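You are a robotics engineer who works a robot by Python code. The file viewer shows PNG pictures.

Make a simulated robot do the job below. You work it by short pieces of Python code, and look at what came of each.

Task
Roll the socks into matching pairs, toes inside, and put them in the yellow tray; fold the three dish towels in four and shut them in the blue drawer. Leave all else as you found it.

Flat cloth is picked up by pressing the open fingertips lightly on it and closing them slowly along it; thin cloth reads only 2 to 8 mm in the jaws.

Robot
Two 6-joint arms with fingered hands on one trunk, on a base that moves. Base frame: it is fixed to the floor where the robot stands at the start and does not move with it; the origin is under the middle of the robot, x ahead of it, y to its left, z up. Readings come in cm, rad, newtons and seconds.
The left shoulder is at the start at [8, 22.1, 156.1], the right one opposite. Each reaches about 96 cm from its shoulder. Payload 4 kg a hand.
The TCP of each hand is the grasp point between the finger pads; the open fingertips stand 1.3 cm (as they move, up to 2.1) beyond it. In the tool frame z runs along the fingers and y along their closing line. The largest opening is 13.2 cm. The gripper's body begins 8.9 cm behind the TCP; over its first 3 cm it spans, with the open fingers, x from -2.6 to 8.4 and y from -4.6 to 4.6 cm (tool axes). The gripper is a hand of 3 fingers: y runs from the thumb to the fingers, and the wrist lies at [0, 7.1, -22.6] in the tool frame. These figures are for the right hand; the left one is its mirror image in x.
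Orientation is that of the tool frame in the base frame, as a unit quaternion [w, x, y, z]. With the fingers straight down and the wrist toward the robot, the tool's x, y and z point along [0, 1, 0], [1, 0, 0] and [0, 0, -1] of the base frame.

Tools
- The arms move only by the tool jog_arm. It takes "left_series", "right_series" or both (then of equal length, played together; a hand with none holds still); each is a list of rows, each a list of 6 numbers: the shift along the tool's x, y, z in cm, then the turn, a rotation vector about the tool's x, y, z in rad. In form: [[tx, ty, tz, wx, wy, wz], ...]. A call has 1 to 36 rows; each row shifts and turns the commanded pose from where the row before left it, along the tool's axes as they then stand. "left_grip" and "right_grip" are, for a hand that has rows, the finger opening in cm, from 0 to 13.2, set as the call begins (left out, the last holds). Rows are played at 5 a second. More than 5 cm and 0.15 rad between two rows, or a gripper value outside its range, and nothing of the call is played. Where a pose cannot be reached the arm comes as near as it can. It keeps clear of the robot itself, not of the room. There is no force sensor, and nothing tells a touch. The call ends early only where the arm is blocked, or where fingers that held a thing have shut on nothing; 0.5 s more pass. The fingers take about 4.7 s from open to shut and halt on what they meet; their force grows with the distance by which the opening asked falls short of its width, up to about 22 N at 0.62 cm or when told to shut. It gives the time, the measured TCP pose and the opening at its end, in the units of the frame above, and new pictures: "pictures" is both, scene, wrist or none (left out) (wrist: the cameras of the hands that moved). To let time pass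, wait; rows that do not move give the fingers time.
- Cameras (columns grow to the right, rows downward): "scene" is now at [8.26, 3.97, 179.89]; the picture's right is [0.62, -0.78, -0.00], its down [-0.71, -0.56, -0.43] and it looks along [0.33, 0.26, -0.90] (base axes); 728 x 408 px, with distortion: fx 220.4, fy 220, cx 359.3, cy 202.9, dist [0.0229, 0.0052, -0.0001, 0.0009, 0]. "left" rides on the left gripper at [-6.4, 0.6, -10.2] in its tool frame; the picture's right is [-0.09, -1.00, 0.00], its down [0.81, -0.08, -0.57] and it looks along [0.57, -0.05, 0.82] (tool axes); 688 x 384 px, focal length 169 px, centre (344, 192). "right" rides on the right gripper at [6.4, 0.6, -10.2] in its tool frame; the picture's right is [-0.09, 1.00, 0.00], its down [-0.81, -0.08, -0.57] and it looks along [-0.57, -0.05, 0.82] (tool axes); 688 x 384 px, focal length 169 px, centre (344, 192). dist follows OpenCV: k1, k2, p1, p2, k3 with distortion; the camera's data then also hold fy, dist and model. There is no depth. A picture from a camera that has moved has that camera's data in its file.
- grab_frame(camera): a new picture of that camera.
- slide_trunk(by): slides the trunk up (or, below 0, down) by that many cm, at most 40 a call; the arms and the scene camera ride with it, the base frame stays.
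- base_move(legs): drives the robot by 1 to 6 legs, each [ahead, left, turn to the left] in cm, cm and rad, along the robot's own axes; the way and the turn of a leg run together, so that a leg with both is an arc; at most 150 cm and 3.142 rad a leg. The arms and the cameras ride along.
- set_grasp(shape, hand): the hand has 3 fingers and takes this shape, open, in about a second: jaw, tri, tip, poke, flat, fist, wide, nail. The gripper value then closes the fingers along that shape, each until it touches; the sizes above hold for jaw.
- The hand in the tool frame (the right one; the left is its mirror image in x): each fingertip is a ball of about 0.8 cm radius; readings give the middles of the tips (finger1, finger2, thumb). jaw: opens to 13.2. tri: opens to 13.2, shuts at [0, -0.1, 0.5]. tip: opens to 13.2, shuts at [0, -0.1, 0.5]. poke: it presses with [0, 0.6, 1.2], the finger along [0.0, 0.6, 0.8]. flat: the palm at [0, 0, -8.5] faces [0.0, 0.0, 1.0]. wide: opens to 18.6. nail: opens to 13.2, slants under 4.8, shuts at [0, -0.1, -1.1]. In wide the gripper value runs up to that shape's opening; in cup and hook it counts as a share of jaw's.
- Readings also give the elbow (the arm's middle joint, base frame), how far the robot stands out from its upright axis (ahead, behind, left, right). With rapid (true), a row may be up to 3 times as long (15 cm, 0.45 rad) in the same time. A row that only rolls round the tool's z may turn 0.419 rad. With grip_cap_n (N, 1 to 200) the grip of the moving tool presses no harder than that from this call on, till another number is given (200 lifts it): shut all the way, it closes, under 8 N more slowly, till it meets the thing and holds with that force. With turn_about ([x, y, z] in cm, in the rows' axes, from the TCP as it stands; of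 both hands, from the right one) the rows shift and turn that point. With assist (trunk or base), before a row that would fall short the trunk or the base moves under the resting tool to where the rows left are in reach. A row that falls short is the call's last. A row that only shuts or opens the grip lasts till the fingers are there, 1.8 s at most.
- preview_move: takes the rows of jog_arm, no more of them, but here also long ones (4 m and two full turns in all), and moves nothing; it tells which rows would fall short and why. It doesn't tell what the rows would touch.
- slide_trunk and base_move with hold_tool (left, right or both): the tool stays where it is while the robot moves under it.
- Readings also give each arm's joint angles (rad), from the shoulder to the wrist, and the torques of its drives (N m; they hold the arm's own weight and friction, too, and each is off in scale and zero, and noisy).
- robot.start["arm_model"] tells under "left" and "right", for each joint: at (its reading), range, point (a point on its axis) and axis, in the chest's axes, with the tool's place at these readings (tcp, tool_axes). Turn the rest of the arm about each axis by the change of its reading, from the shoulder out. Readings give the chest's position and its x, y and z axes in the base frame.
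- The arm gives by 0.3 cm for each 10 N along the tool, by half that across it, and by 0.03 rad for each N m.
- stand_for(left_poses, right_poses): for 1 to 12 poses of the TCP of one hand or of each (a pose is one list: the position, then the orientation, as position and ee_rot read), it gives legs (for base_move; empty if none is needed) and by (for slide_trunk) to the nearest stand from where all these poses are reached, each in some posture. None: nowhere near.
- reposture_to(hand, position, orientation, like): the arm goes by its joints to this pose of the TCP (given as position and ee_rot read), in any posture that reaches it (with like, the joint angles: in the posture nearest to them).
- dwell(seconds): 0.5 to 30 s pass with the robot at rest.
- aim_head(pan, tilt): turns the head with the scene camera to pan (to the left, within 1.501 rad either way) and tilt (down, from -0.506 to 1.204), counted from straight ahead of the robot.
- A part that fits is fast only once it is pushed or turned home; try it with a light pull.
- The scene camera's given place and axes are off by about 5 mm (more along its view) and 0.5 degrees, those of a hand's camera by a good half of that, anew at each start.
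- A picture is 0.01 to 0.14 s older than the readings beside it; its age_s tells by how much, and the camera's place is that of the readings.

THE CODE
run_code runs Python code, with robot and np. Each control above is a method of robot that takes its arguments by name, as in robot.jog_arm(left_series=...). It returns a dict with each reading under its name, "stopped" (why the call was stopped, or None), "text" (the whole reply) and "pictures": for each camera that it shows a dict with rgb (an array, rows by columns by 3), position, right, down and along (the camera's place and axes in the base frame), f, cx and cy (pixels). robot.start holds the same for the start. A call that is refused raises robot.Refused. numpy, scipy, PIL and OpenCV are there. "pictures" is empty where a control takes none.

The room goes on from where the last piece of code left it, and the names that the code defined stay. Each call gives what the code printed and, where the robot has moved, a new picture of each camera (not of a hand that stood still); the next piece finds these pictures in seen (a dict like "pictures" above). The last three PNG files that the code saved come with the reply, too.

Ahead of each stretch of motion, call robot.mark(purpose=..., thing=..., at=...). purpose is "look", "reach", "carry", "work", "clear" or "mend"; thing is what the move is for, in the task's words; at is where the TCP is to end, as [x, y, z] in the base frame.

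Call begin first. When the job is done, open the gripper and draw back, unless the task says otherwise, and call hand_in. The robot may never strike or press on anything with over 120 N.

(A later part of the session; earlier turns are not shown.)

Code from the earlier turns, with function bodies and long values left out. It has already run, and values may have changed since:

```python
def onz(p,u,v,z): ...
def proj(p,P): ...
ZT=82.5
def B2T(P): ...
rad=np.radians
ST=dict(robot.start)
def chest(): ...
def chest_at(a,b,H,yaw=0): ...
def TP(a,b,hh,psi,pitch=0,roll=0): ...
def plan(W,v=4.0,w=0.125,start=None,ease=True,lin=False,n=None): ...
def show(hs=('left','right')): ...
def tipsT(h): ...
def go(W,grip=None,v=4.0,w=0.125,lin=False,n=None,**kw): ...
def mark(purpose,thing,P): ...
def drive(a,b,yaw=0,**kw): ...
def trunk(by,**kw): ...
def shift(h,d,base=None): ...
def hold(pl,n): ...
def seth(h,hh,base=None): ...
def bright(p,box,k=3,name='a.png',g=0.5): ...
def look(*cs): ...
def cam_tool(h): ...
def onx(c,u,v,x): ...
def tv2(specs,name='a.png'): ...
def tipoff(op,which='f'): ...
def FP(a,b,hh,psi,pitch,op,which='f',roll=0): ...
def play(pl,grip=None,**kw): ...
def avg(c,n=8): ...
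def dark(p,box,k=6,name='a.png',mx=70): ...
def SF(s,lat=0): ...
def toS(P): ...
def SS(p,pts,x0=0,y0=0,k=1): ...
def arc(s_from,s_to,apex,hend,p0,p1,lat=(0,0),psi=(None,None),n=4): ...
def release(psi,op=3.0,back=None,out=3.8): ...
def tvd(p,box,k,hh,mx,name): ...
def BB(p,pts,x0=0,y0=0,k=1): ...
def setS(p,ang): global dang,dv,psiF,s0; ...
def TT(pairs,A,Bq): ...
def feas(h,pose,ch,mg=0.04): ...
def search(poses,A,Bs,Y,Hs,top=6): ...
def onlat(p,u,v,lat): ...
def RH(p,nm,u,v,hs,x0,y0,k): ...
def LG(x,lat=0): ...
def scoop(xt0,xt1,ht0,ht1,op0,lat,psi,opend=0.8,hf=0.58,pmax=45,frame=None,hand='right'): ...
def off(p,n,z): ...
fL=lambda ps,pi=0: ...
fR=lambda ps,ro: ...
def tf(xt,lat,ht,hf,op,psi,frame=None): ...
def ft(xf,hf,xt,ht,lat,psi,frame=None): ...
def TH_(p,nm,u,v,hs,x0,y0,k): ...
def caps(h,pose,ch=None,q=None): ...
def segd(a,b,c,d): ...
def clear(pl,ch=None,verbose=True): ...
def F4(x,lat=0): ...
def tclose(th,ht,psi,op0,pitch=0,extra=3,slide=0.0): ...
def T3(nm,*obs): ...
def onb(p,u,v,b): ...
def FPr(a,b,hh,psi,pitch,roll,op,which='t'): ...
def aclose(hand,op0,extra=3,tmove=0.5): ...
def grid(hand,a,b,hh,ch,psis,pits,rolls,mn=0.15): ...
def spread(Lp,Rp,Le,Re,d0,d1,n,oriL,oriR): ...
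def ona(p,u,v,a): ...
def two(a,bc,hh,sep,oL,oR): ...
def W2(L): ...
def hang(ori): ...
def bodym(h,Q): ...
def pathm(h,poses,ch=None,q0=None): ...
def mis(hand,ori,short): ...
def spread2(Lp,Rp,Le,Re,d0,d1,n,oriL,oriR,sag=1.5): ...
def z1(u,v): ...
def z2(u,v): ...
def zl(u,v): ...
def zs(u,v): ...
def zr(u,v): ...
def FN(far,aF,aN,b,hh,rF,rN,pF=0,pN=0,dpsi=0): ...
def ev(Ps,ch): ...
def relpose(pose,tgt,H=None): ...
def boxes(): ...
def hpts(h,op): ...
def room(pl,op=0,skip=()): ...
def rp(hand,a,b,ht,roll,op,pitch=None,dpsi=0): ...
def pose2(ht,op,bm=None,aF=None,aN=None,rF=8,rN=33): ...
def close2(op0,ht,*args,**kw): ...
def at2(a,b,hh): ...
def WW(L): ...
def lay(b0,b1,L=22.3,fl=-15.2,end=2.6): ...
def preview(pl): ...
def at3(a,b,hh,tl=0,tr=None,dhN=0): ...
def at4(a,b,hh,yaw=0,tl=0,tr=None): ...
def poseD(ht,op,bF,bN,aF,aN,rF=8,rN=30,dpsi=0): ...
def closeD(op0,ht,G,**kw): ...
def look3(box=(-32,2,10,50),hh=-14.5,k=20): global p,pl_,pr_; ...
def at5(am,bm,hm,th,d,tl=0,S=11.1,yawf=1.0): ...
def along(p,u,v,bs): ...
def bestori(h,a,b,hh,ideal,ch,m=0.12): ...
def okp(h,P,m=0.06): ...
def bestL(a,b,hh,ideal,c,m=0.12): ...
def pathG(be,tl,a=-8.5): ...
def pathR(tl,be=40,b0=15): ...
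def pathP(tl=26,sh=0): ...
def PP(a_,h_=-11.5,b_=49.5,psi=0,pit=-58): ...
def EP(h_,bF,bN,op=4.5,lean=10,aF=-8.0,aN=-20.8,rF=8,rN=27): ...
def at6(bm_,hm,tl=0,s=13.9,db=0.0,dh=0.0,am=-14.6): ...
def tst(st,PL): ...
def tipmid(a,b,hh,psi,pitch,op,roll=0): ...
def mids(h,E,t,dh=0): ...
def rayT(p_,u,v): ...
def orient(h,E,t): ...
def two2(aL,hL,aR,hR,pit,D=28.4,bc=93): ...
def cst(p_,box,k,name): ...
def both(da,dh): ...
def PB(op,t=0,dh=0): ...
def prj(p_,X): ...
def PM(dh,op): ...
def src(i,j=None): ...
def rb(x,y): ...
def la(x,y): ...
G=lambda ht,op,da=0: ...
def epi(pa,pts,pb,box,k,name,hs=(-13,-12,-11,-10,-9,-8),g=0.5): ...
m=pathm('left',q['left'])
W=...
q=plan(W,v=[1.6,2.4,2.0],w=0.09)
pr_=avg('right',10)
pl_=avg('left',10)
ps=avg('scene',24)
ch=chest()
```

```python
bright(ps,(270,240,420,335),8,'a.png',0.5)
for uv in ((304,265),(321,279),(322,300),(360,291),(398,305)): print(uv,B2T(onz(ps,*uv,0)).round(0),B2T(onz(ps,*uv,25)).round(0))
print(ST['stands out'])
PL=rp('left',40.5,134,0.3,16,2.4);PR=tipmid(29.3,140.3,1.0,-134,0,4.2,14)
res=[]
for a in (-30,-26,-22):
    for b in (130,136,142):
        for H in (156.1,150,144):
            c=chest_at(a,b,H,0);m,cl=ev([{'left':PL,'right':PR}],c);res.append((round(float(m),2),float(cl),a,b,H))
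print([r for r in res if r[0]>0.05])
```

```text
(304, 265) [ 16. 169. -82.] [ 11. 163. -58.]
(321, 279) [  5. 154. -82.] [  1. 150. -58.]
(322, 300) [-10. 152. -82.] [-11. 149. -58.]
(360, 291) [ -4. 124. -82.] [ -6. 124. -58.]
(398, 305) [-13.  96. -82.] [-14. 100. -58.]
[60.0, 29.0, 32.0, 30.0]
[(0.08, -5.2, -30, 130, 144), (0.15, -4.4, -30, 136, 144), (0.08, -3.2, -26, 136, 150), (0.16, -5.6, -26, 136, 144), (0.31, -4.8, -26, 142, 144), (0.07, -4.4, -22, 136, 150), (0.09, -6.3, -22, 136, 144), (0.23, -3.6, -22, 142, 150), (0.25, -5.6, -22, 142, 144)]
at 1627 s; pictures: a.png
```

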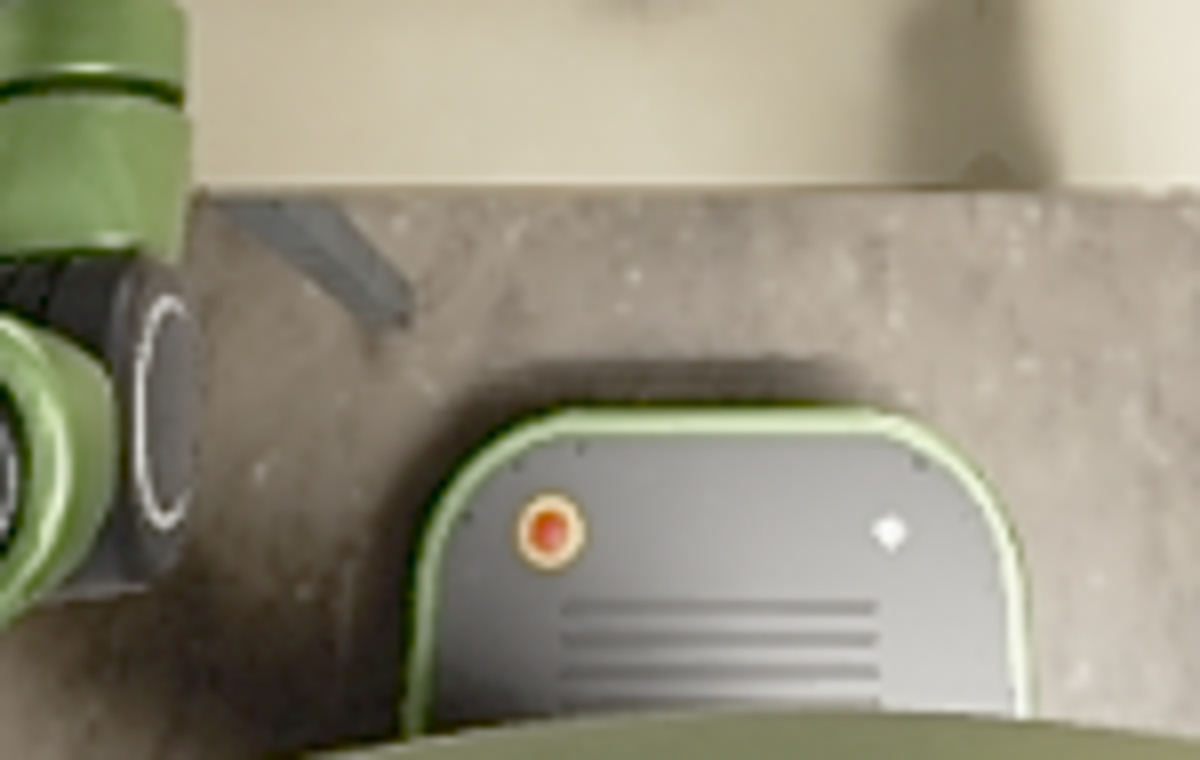

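```python
for st in [(-28,136,146),(-28,136,141),(-28,140,144)]:
    c=chest_at(*st,0);print(st,'L pinch',[(ro,round(float(feas('left',rp('left',40.5,134,0.3,ro,2.4),c)),2)) for ro in (4,10,16)])
    out=[]
    for PRo in [(-134,14),(-125,18),(-115,22),(-125,28)]:
        PR=tipmid(29.3,140.3,1.0,PRo[0],0,4.2,PRo[1]);mR=feas('right',PR,c)
        if mR<0.08: continue
        for psi in (70,90):
            for pit in (30,50):
                for ro in (0,-10):
                    PLn=TP(41,136,4,psi,pit,ro);m,cl=ev([{'left':PLn,'right':PR}],c)
                    if m>0.08: out.append((float(cl),round(float(m),2),PRo,psi,pit,ro))
    print(sorted(out,reverse=True)[:6])
```

```text
(-28, 136, 146) L pinch [(4, -9.0), (10, -0.06), (16, 0.21)]
[]
(-28, 136, 141) L pinch [(4, 0.12), (10, 0.34), (16, 0.48)]
[(2.2, 0.3, (-115, 22), 90, 30, -10), (1.3, 0.3, (-125, 18), 90, 30, -10), (1.2, 0.19, (-134, 14), 90, 30, -10), (0.7, 0.3, (-125, 28), 90, 30, -10)]
(-28, 140, 144) L pinch [(4, -9.0), (10, -0.06), (16, 0.21)]
[]
at 1627 s; pictures: none, as the robot has not moved
```

```python
st=(-28,134,0);c=chest_at(st[0],st[1],143.1,0)
psA,roA=-128,16
preR=tipmid(29.6,139.6,7.5,psA,-6,4.2,roA);waitL=TP(36,157,13,92,18,-14)
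print(ev([{'left':waitL,'right':preR},{'left':waitL,'right':tipmid(29.8,139.9,1.0,psA,-7,4.2,roA)}],c))
mark('mend','purple dish towel',preR)
r=drive(*st);print(r['stopped'])
r=trunk(-13,hold_tool='both');show()
q=plan({'left':[waitL],'right':[preR]},v=2.6,w=0.1);m=[pathm(h,q[h]) for h in q];print(m,clear(q,verbose=False));assert min(x[0] for x in m)>0.03
play(q,grip={'right':4.2,'left':2.6})
pr_=avg('right',10);pl_=avg('left',10)
bright(pr_,(200,0,500,260),4,'b.png',0.42);tv2([(pl_,(20,48,122,148),26,1.0,0.45),(pr_,(20,48,122,148),26,1.0,0.45)],'c.png');bright(pl_,(380,60,580,220),6,'a.png',0.42)
```

```text
(np.float64(0.280364548798802), np.float64(7.7))
base [-28.15 133.48   0.01]
None
chest [39.9, 124.48, 143.39]
left T [ 25.94 150.17  11.1 ] err [0. 0. 0.] rot 0.000 open 3.54 tips h [10.43 10.06 11.07]
right T [ 19.8  123.27  11.13] err [0. 0. 0.] rot 0.000 open 3.41 tips h [10.13  9.64 11.57]
[(0.3, 10.3, 0.06), (0.29, 4.1, 0.14)] (np.float64(8.9), 8, 'body', 'wrist')
left T [ 35.96 157.03  12.94] err [-0.04  0.03 -0.06] rot 0.005 open 2.63 tips h [12.09 11.55 13.28]
right T [ 29.48 139.75   7.91] err [-0.01  0.07 -0.05] rot 0.002 open 4.16 tips h [8.06 7.42 7.19]
at 1634 s; pictures: scene, right, left, b.png, c.png, a.png
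```

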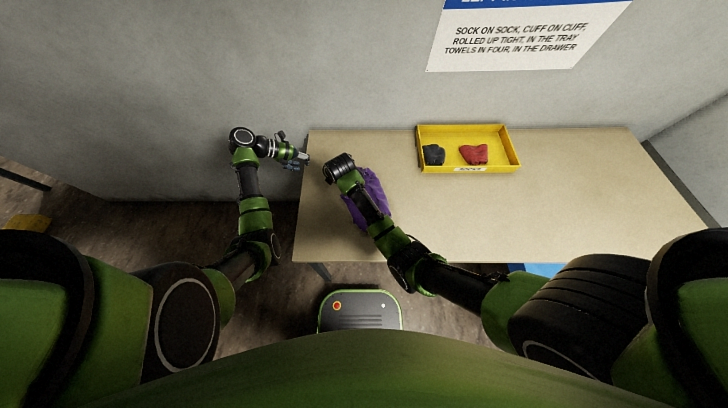

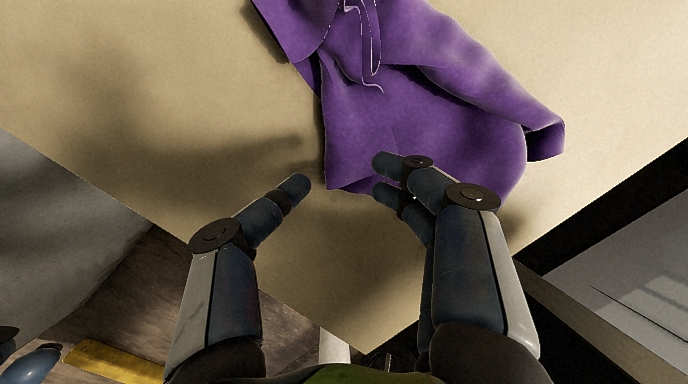

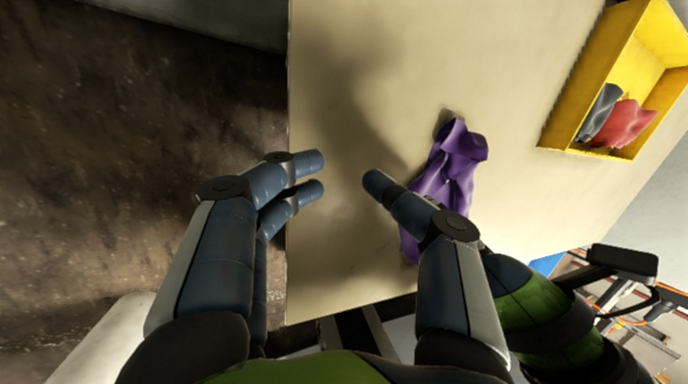

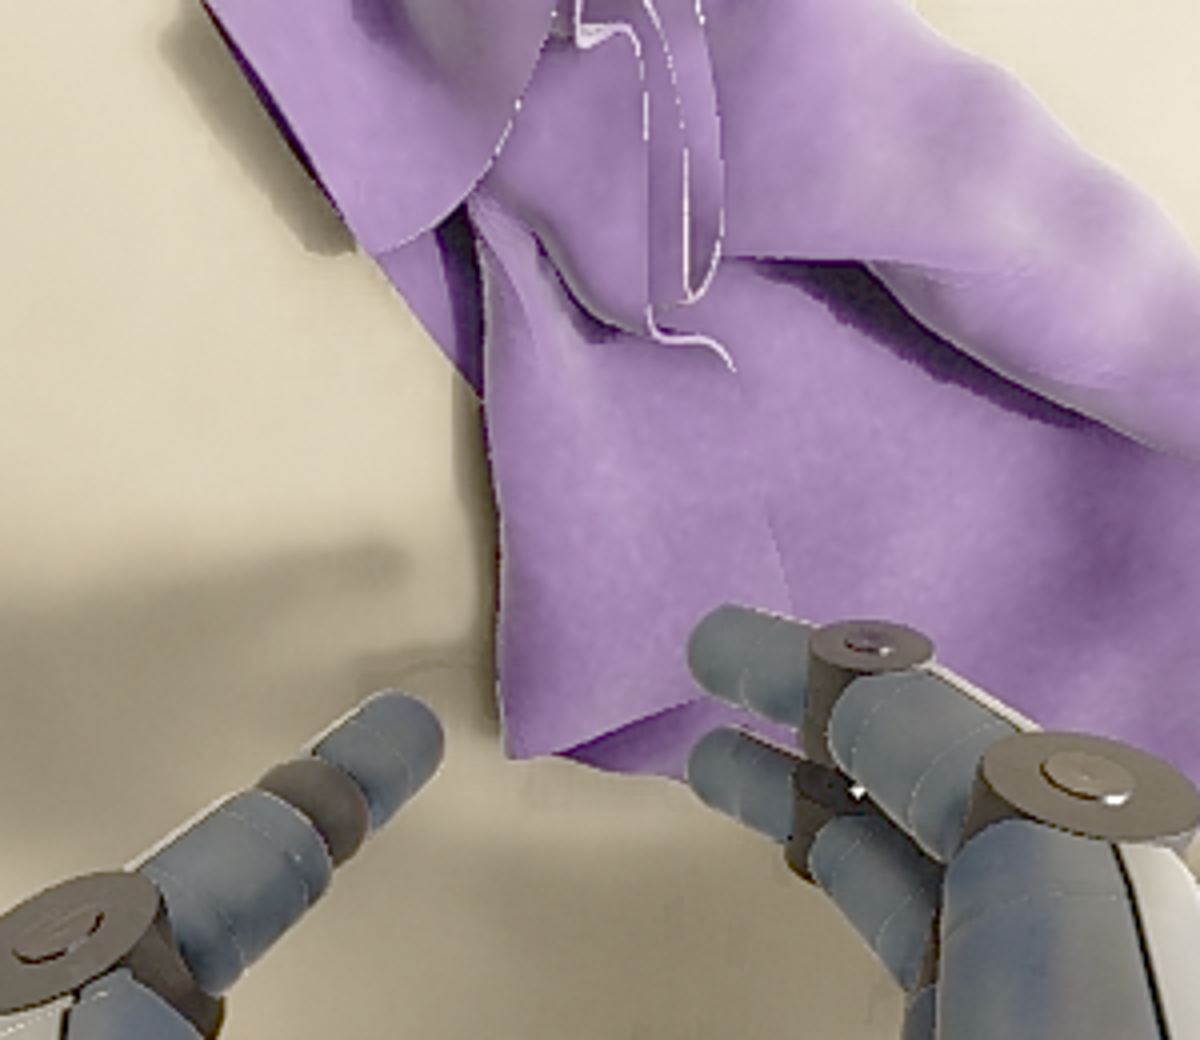

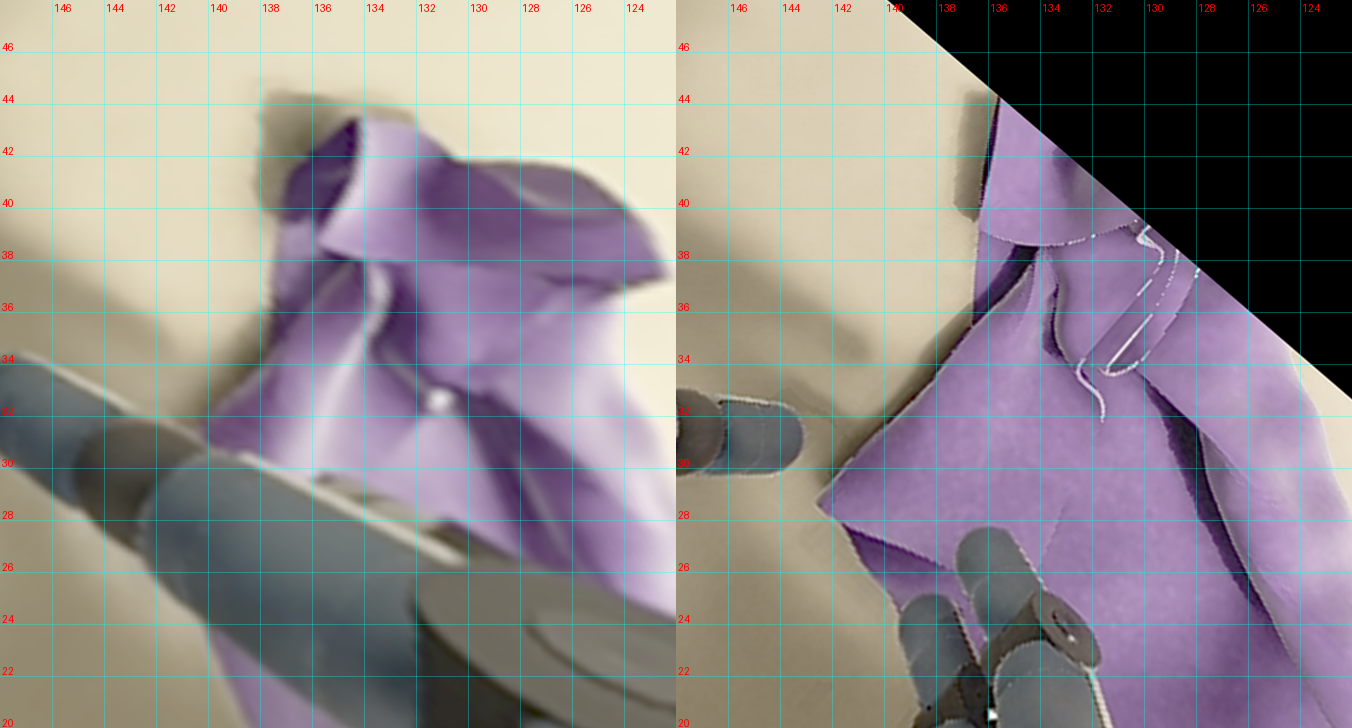

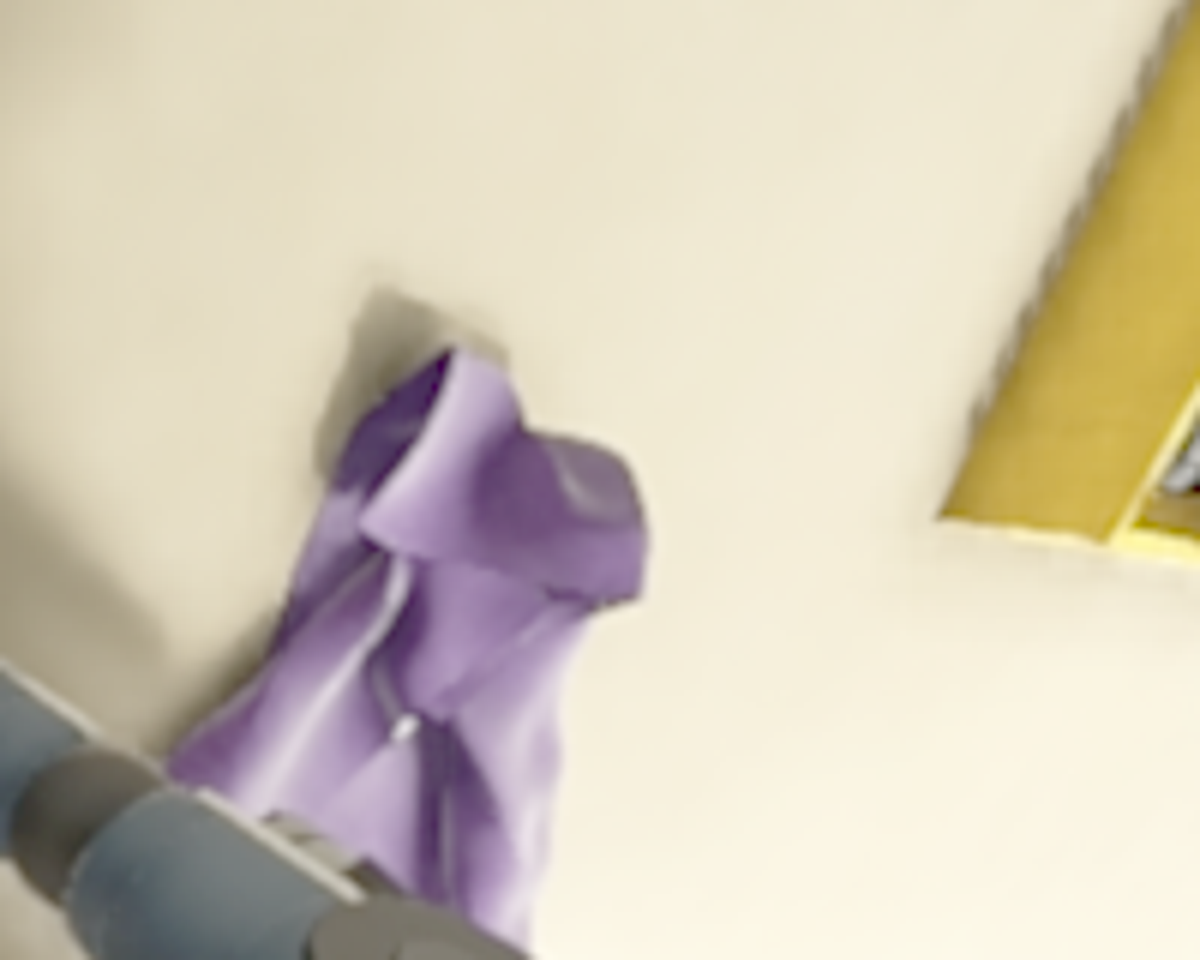

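```python
u=np.array([np.cos(rad(psA)),np.sin(rad(psA))]);c0=np.array([29.8,139.7])
def GA(op,hh,d=0): return tipmid(*(c0-u*d),hh,psA,-6,op,roA)
mark('mend','purple dish towel',GA(4.2,1.1))
go({'right':[GA(4.2,3.2),GA(4.2,1.15)]},v=[1.6,0.8]);print(tipsT('right'))
p0=avg('right',3);bright(p0,(220,40,480,260),4,'b.png',0.42)
S=[GA(max(0,4.2-0.56*k),1.15-0.15*min(1,k/7),0.4*min(1,k/7)) for k in range(1,9)];S+=[S[-1]]*3
play({'right':S},grip={'right':0},grip_cap_n=14);print(ST['right_fingertips'])
go({'right':[shift('right',[-0.1,-0.2,1.5]),shift('right',[-1,-2,6])]},v=[0.6,1.5])
pr_=avg('right',5);pl_=avg('left',5)
bright(pr_,(200,0,520,280),4,'a.png',0.42);bright(pl_,(380,90,520,290),6,'c.png',0.45)
```

```text
right T [ 29.69 139.75   1.51] err [-0.01 -0.03 -0.1 ] rot 0.002 open 4.16 tips h [1.67 1.03 0.78]
[[ 28.95 136.68   1.67]
 [ 27.   138.01   1.03]
 [ 31.63 141.96   0.78]]
right T [ 29.98 140.06   1.59] err [ 0.04 -0.04  0.13] rot 0.004 open 0.0 tips h [1.39 0.65 0.9 ]
[[1.19, 0.61, 0.62], [-1.2, 0.69, 0.72], [0.0, -0.85, 0.63]]
right T [ 28.96 138.05   7.44] err [ 0.01 -0.04 -0.02] rot 0.001 open 0.0 tips h [7.24 6.49 6.78]
at 1643 s; pictures: scene, right, b.png, a.png, c.png
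```

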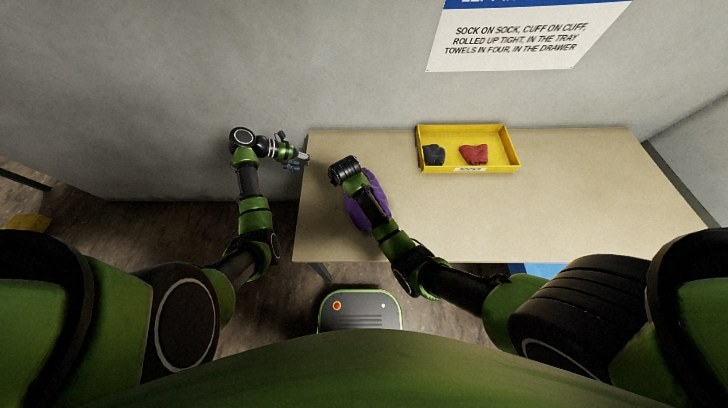

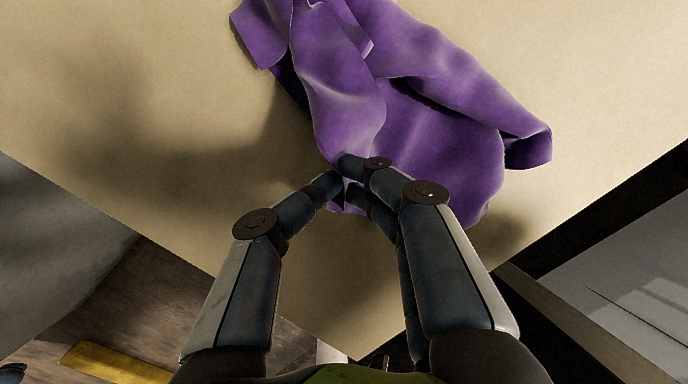

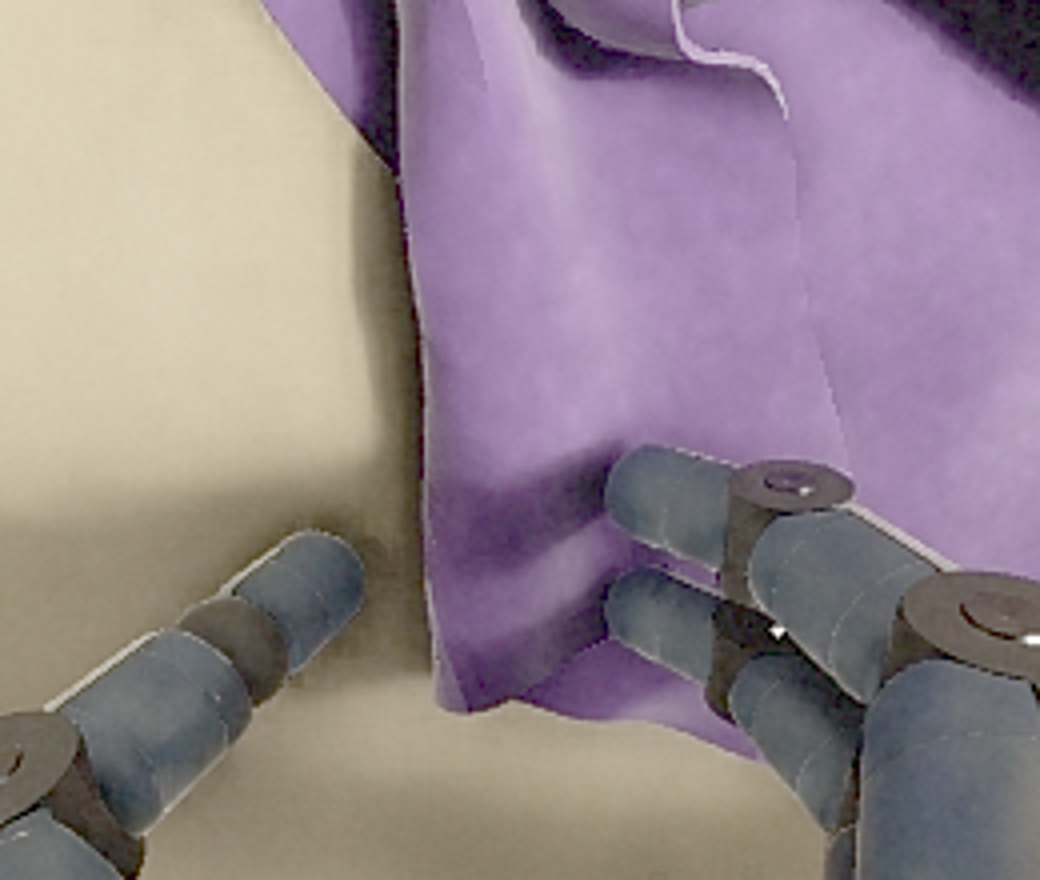

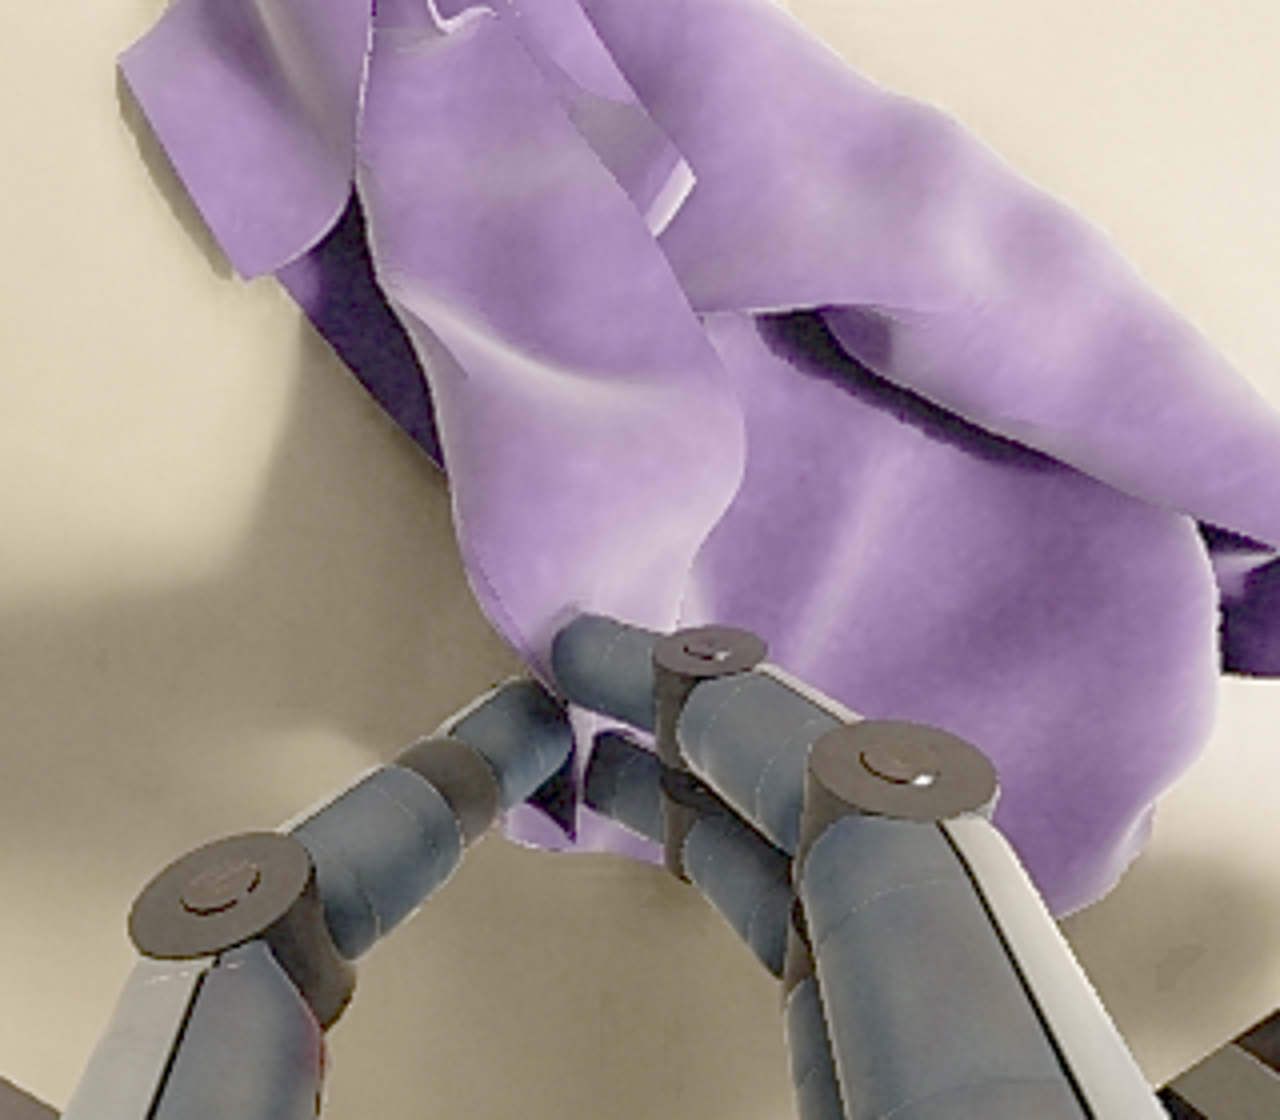

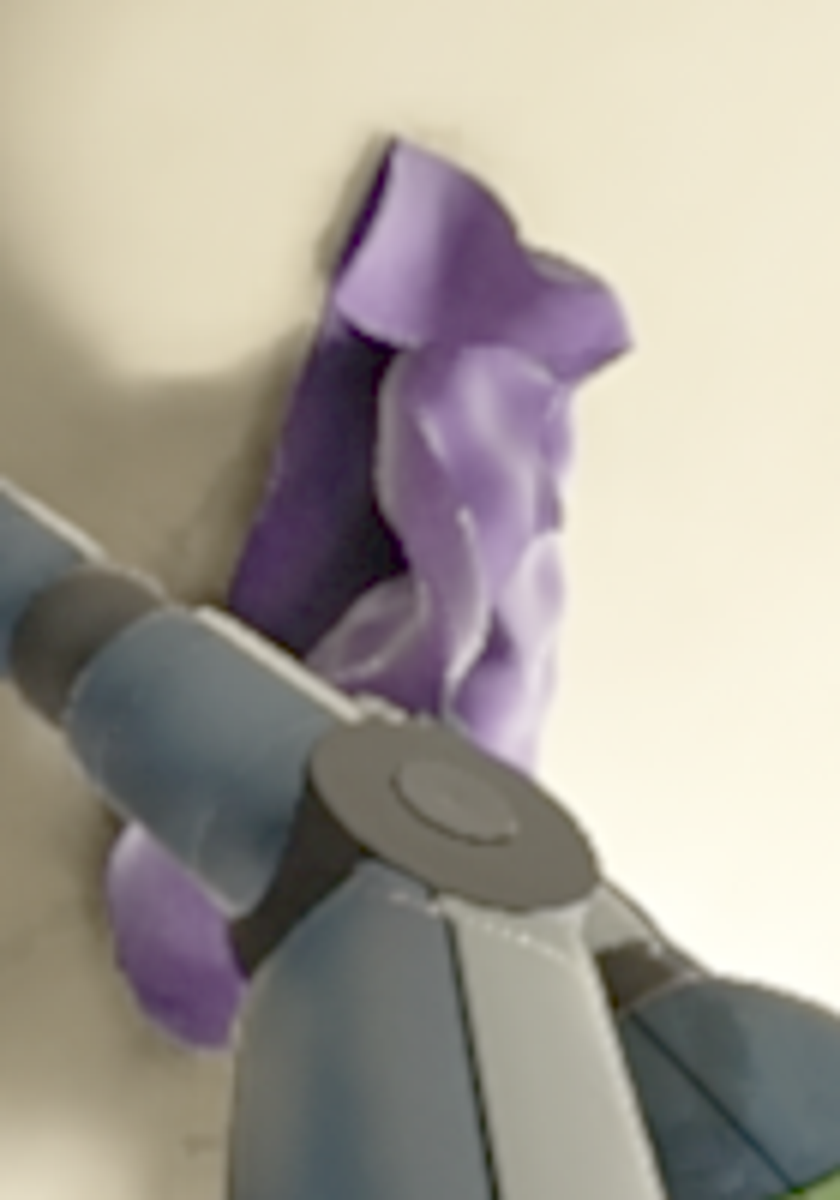

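```python
ch=chest()
for X in [(39,135,1.2),(44,135,4),(38,136,8)]:
    print(X,[(ps_,pi_,round(float(feas('left',FP(*X,ps_,pi_,4,'t'),ch)),2)) for ps_ in (5,20) for pi_ in (-15,-25,-35)])
WR=[tipmid(28,133,11.5,-112,-8,0,16),tipmid(27,124,13.5,-88,-10,0,16),tipmid(26.5,116,11.5,-66,-14,0,14)]
preL=FP(36.5,135.5,7,12,-26,5.5,'t')
WL=[TP(37,155,13,78,10,-14),TP(38,146,12,44,-10,-8),preL]
q=plan({'left':WL,'right':WR},v=[1.7,2.0,1.8],w=0.11);print(len(q['left']),[pathm(h,q[h]) for h in q],clear(q,verbose=False))
```

```text
(39, 135, 1.2) [(5, -15, -9.0), (5, -25, 0.12), (5, -35, 0.43), (20, -15, -9.0), (20, -25, 0.11), (20, -35, 0.4)]
(44, 135, 4) [(5, -15, -9.0), (5, -25, -9.0), (5, -35, 0.18), (20, -15, -9.0), (20, -25, -9.0), (20, -35, 0.09)]
(38, 136, 8) [(5, -15, 0.11), (5, -25, 0.11), (5, -35, 0.19), (20, -15, 0.14), (20, -25, 0.15), (20, -35, 0.22)]
18 [(0.01, 19.4, 0.07), (0.07, 11.0, 0.09)] (np.float64(8.5), 17, 'wrist', 'cam')
at 1643 s; pictures: none, as the robot has not moved
```

```python
WR=[tipmid(28,133,11.5,-112,-8,0,18),tipmid(27,124,13.5,-88,-12,0,20),tipmid(26.5,115.5,11.5,-66,-18,0,18)]
preL=FP(35.5,135.5,7,12,-38,4.5,'t')
WL=[TP(37,155,13,78,6,-16),TP(38,146,12,44,-20,-12),preL]
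q=plan({'left':WL,'right':WR},v=[1.7,2.0,1.8],w=0.11);m=[pathm(h,q[h]) for h in q];print(len(q['left']),m,clear(q,verbose=False));assert min(x[0] for x in m)>0.06
mark('mend','purple dish towel',WR[-1])
play(q,grip={'left':4.5})
pr_=avg('right',8);pl_=avg('left',10);ps=avg('scene',10)
bright(pr_,(100,0,480,280),3,'b.png',0.42);tv2([(pl_,(20,50,116,146),24,1.5,0.45),(ps,(6,50,106,146),16,1.5,0.5)],'c.png');bright(pl_,(220,40,480,260),5,'a.png',0.45)
```

```text
18 [(0.09, 19.3, 0.07), (0.13, 9.1, 0.1)] (np.float64(7.2), 17, 'cam', 'cam')
left T [ 37.66 135.9    9.19] err [ 0.   -0.06 -0.08] rot 0.002 open 4.47 tips h [10.58 10.73  6.92]
right T [ 26.32 115.48  11.95] err [-0.01 -0.04  0.  ] rot 0.005 open 0.0 tips h [11.92 11.17 11.17]
at 1648 s; pictures: scene, right, left, b.png, c.png, a.png
```

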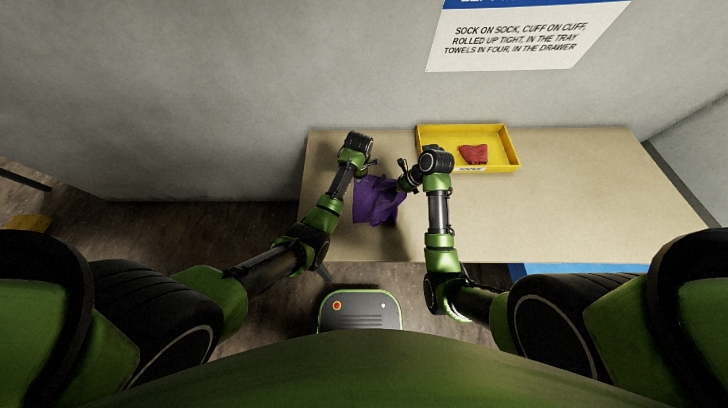

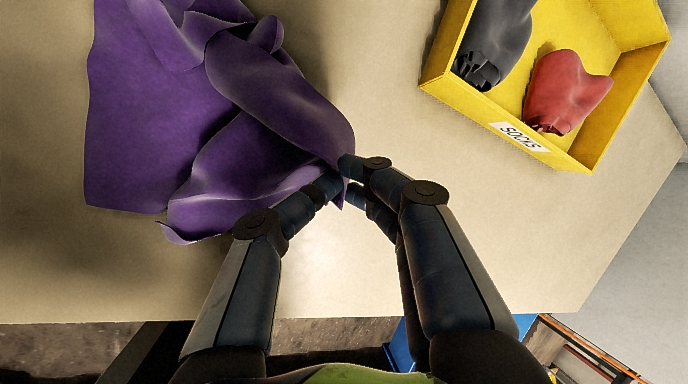

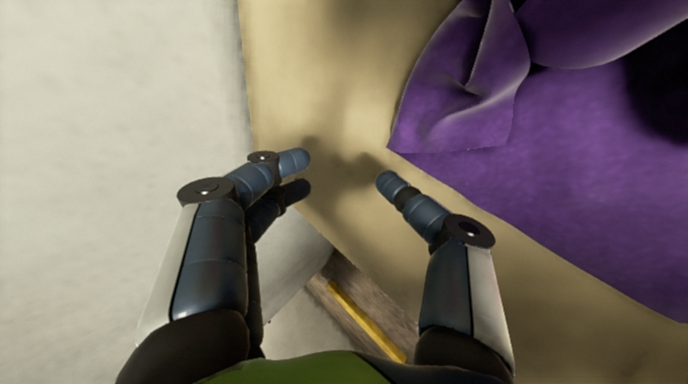

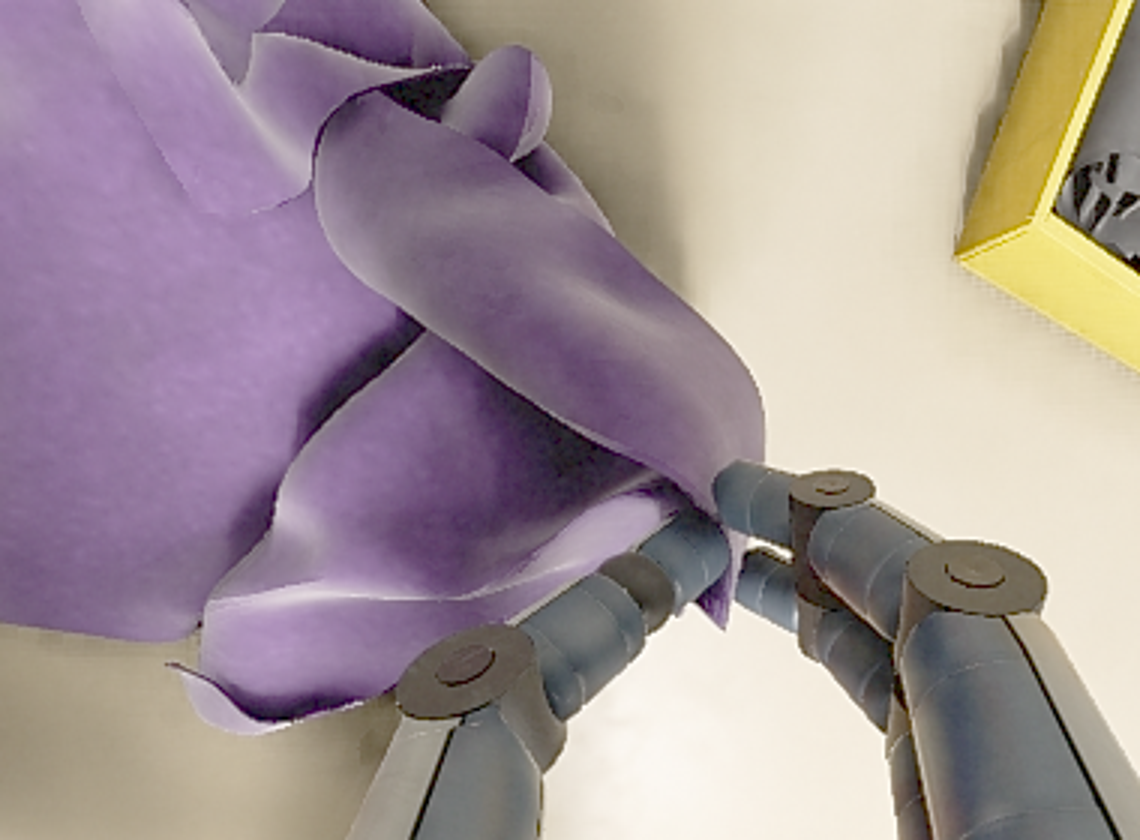

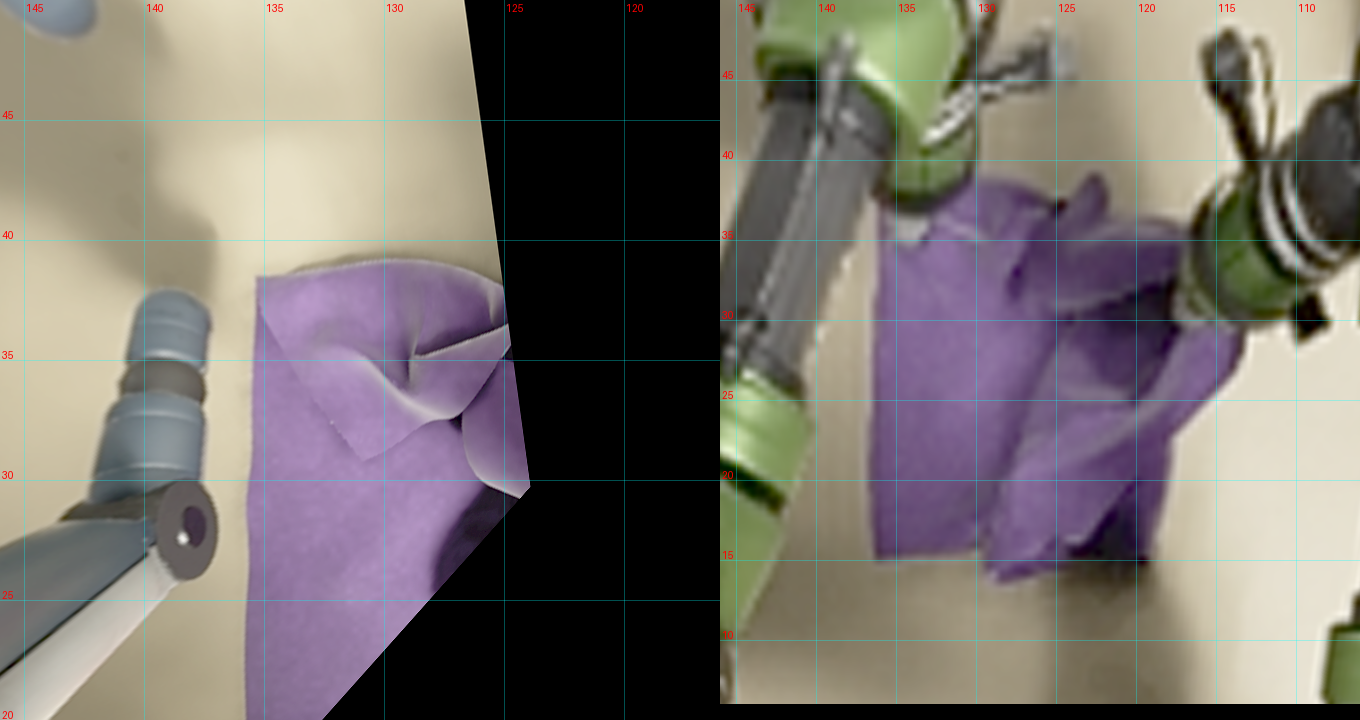

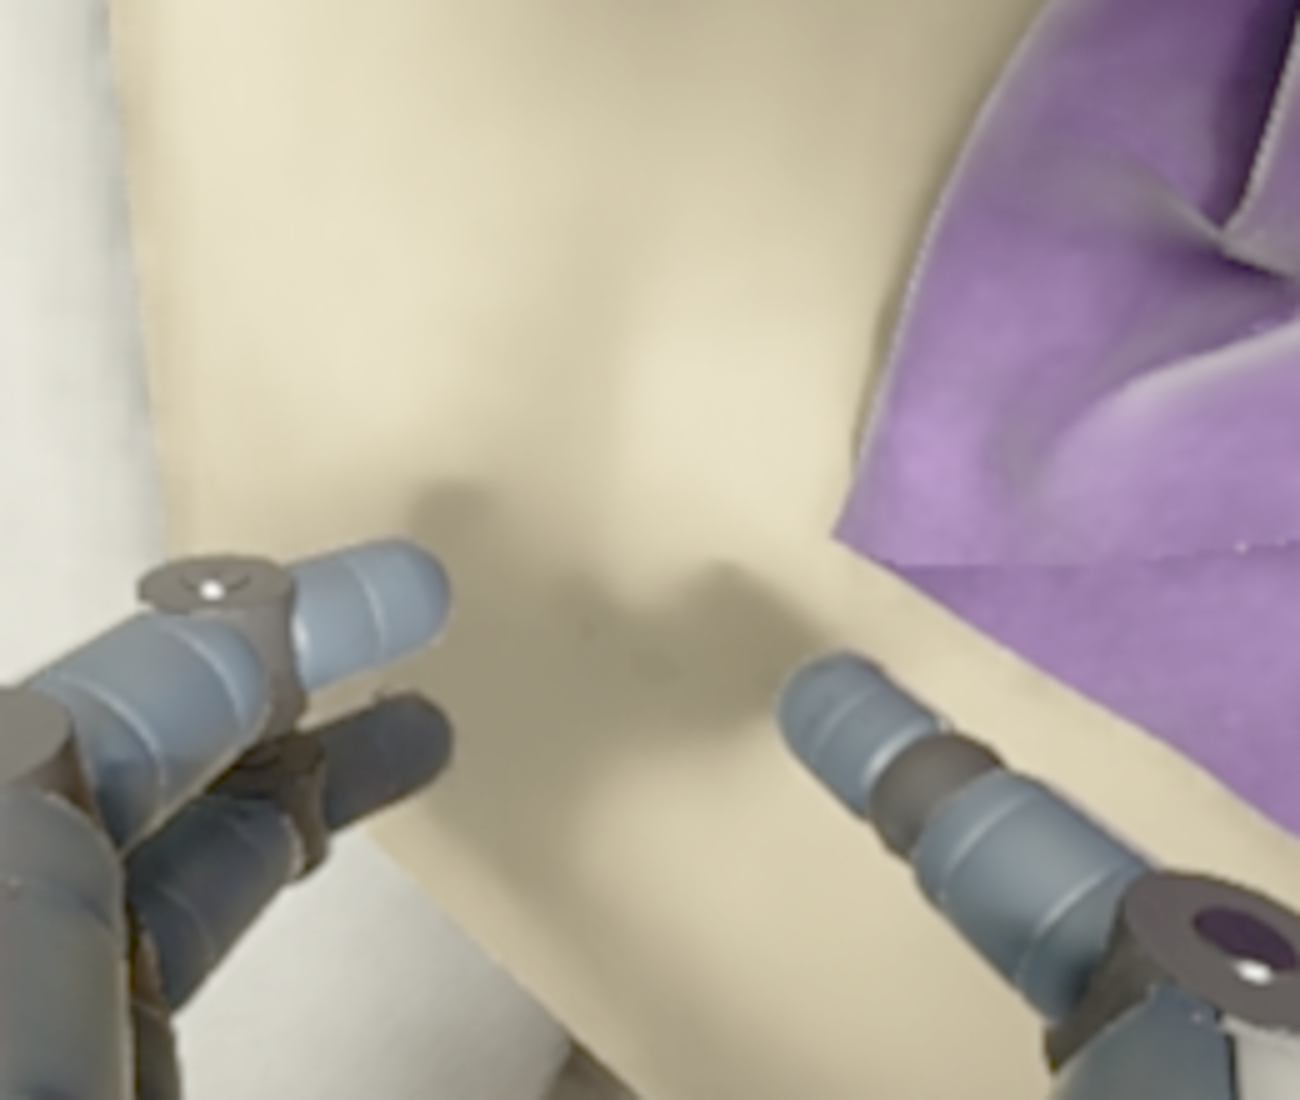

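```python
ps=avg('scene',20);pr_=avg('right',12)
bright(pr_,(130,150,300,265),8,'a.png',0.42);bright(ps,(345,168,412,232),16,'b.png',0.45)
print(np.round(B2T(np.array(pr_['position'])),1))
T3('U corner',(pr_,85.3,204.5),(ps,353,222.8))
for nm,(u_,v_) in dict(tip=(155,221),bend=(180,245),b2=(192,240),top=(169,201)).items():
    print(nm,[(hh,B2T(onz(pr_,u_,v_,ZT+hh)).round(1).tolist()[:2],np.round(proj(ps,onz(pr_,u_,v_,ZT+hh))[0][:2],1).tolist()) for hh in (0,1.5,3,4.5)])
```

```text
[ 27.9 119.5  23.2]
U corner [ 15.7 136.5   0.6] [0.39 0.39]
tip [(0, [14.8, 131.7], [363.8, 224.9]), (1.5, [15.6, 130.9], [365.8, 221.6]), (3, [16.5, 130.1], [367.8, 218.2]), (4.5, [17.3, 129.3], [369.9, 214.8])]
bend [(0, [12.0, 129.1], [370.4, 231.2]), (1.5, [13.0, 128.5], [372.0, 227.5]), (3, [14.1, 127.9], [373.7, 223.7]), (4.5, [15.1, 127.2], [375.4, 219.9])]
b2 [(0, [12.9, 128.0], [373.0, 229.2]), (1.5, [13.9, 127.4], [374.5, 225.6]), (3, [14.8, 126.9], [376.1, 222.0]), (4.5, [15.8, 126.3], [377.6, 218.3])]
top [(0, [17.5, 130.7], [366.1, 218.8]), (1.5, [18.1, 130.0], [368.0, 215.9]), (3, [18.8, 129.3], [369.8, 212.9]), (4.5, [19.5, 128.6], [371.8, 209.8])]
at 1648 s; pictures: a.png, b.png
```

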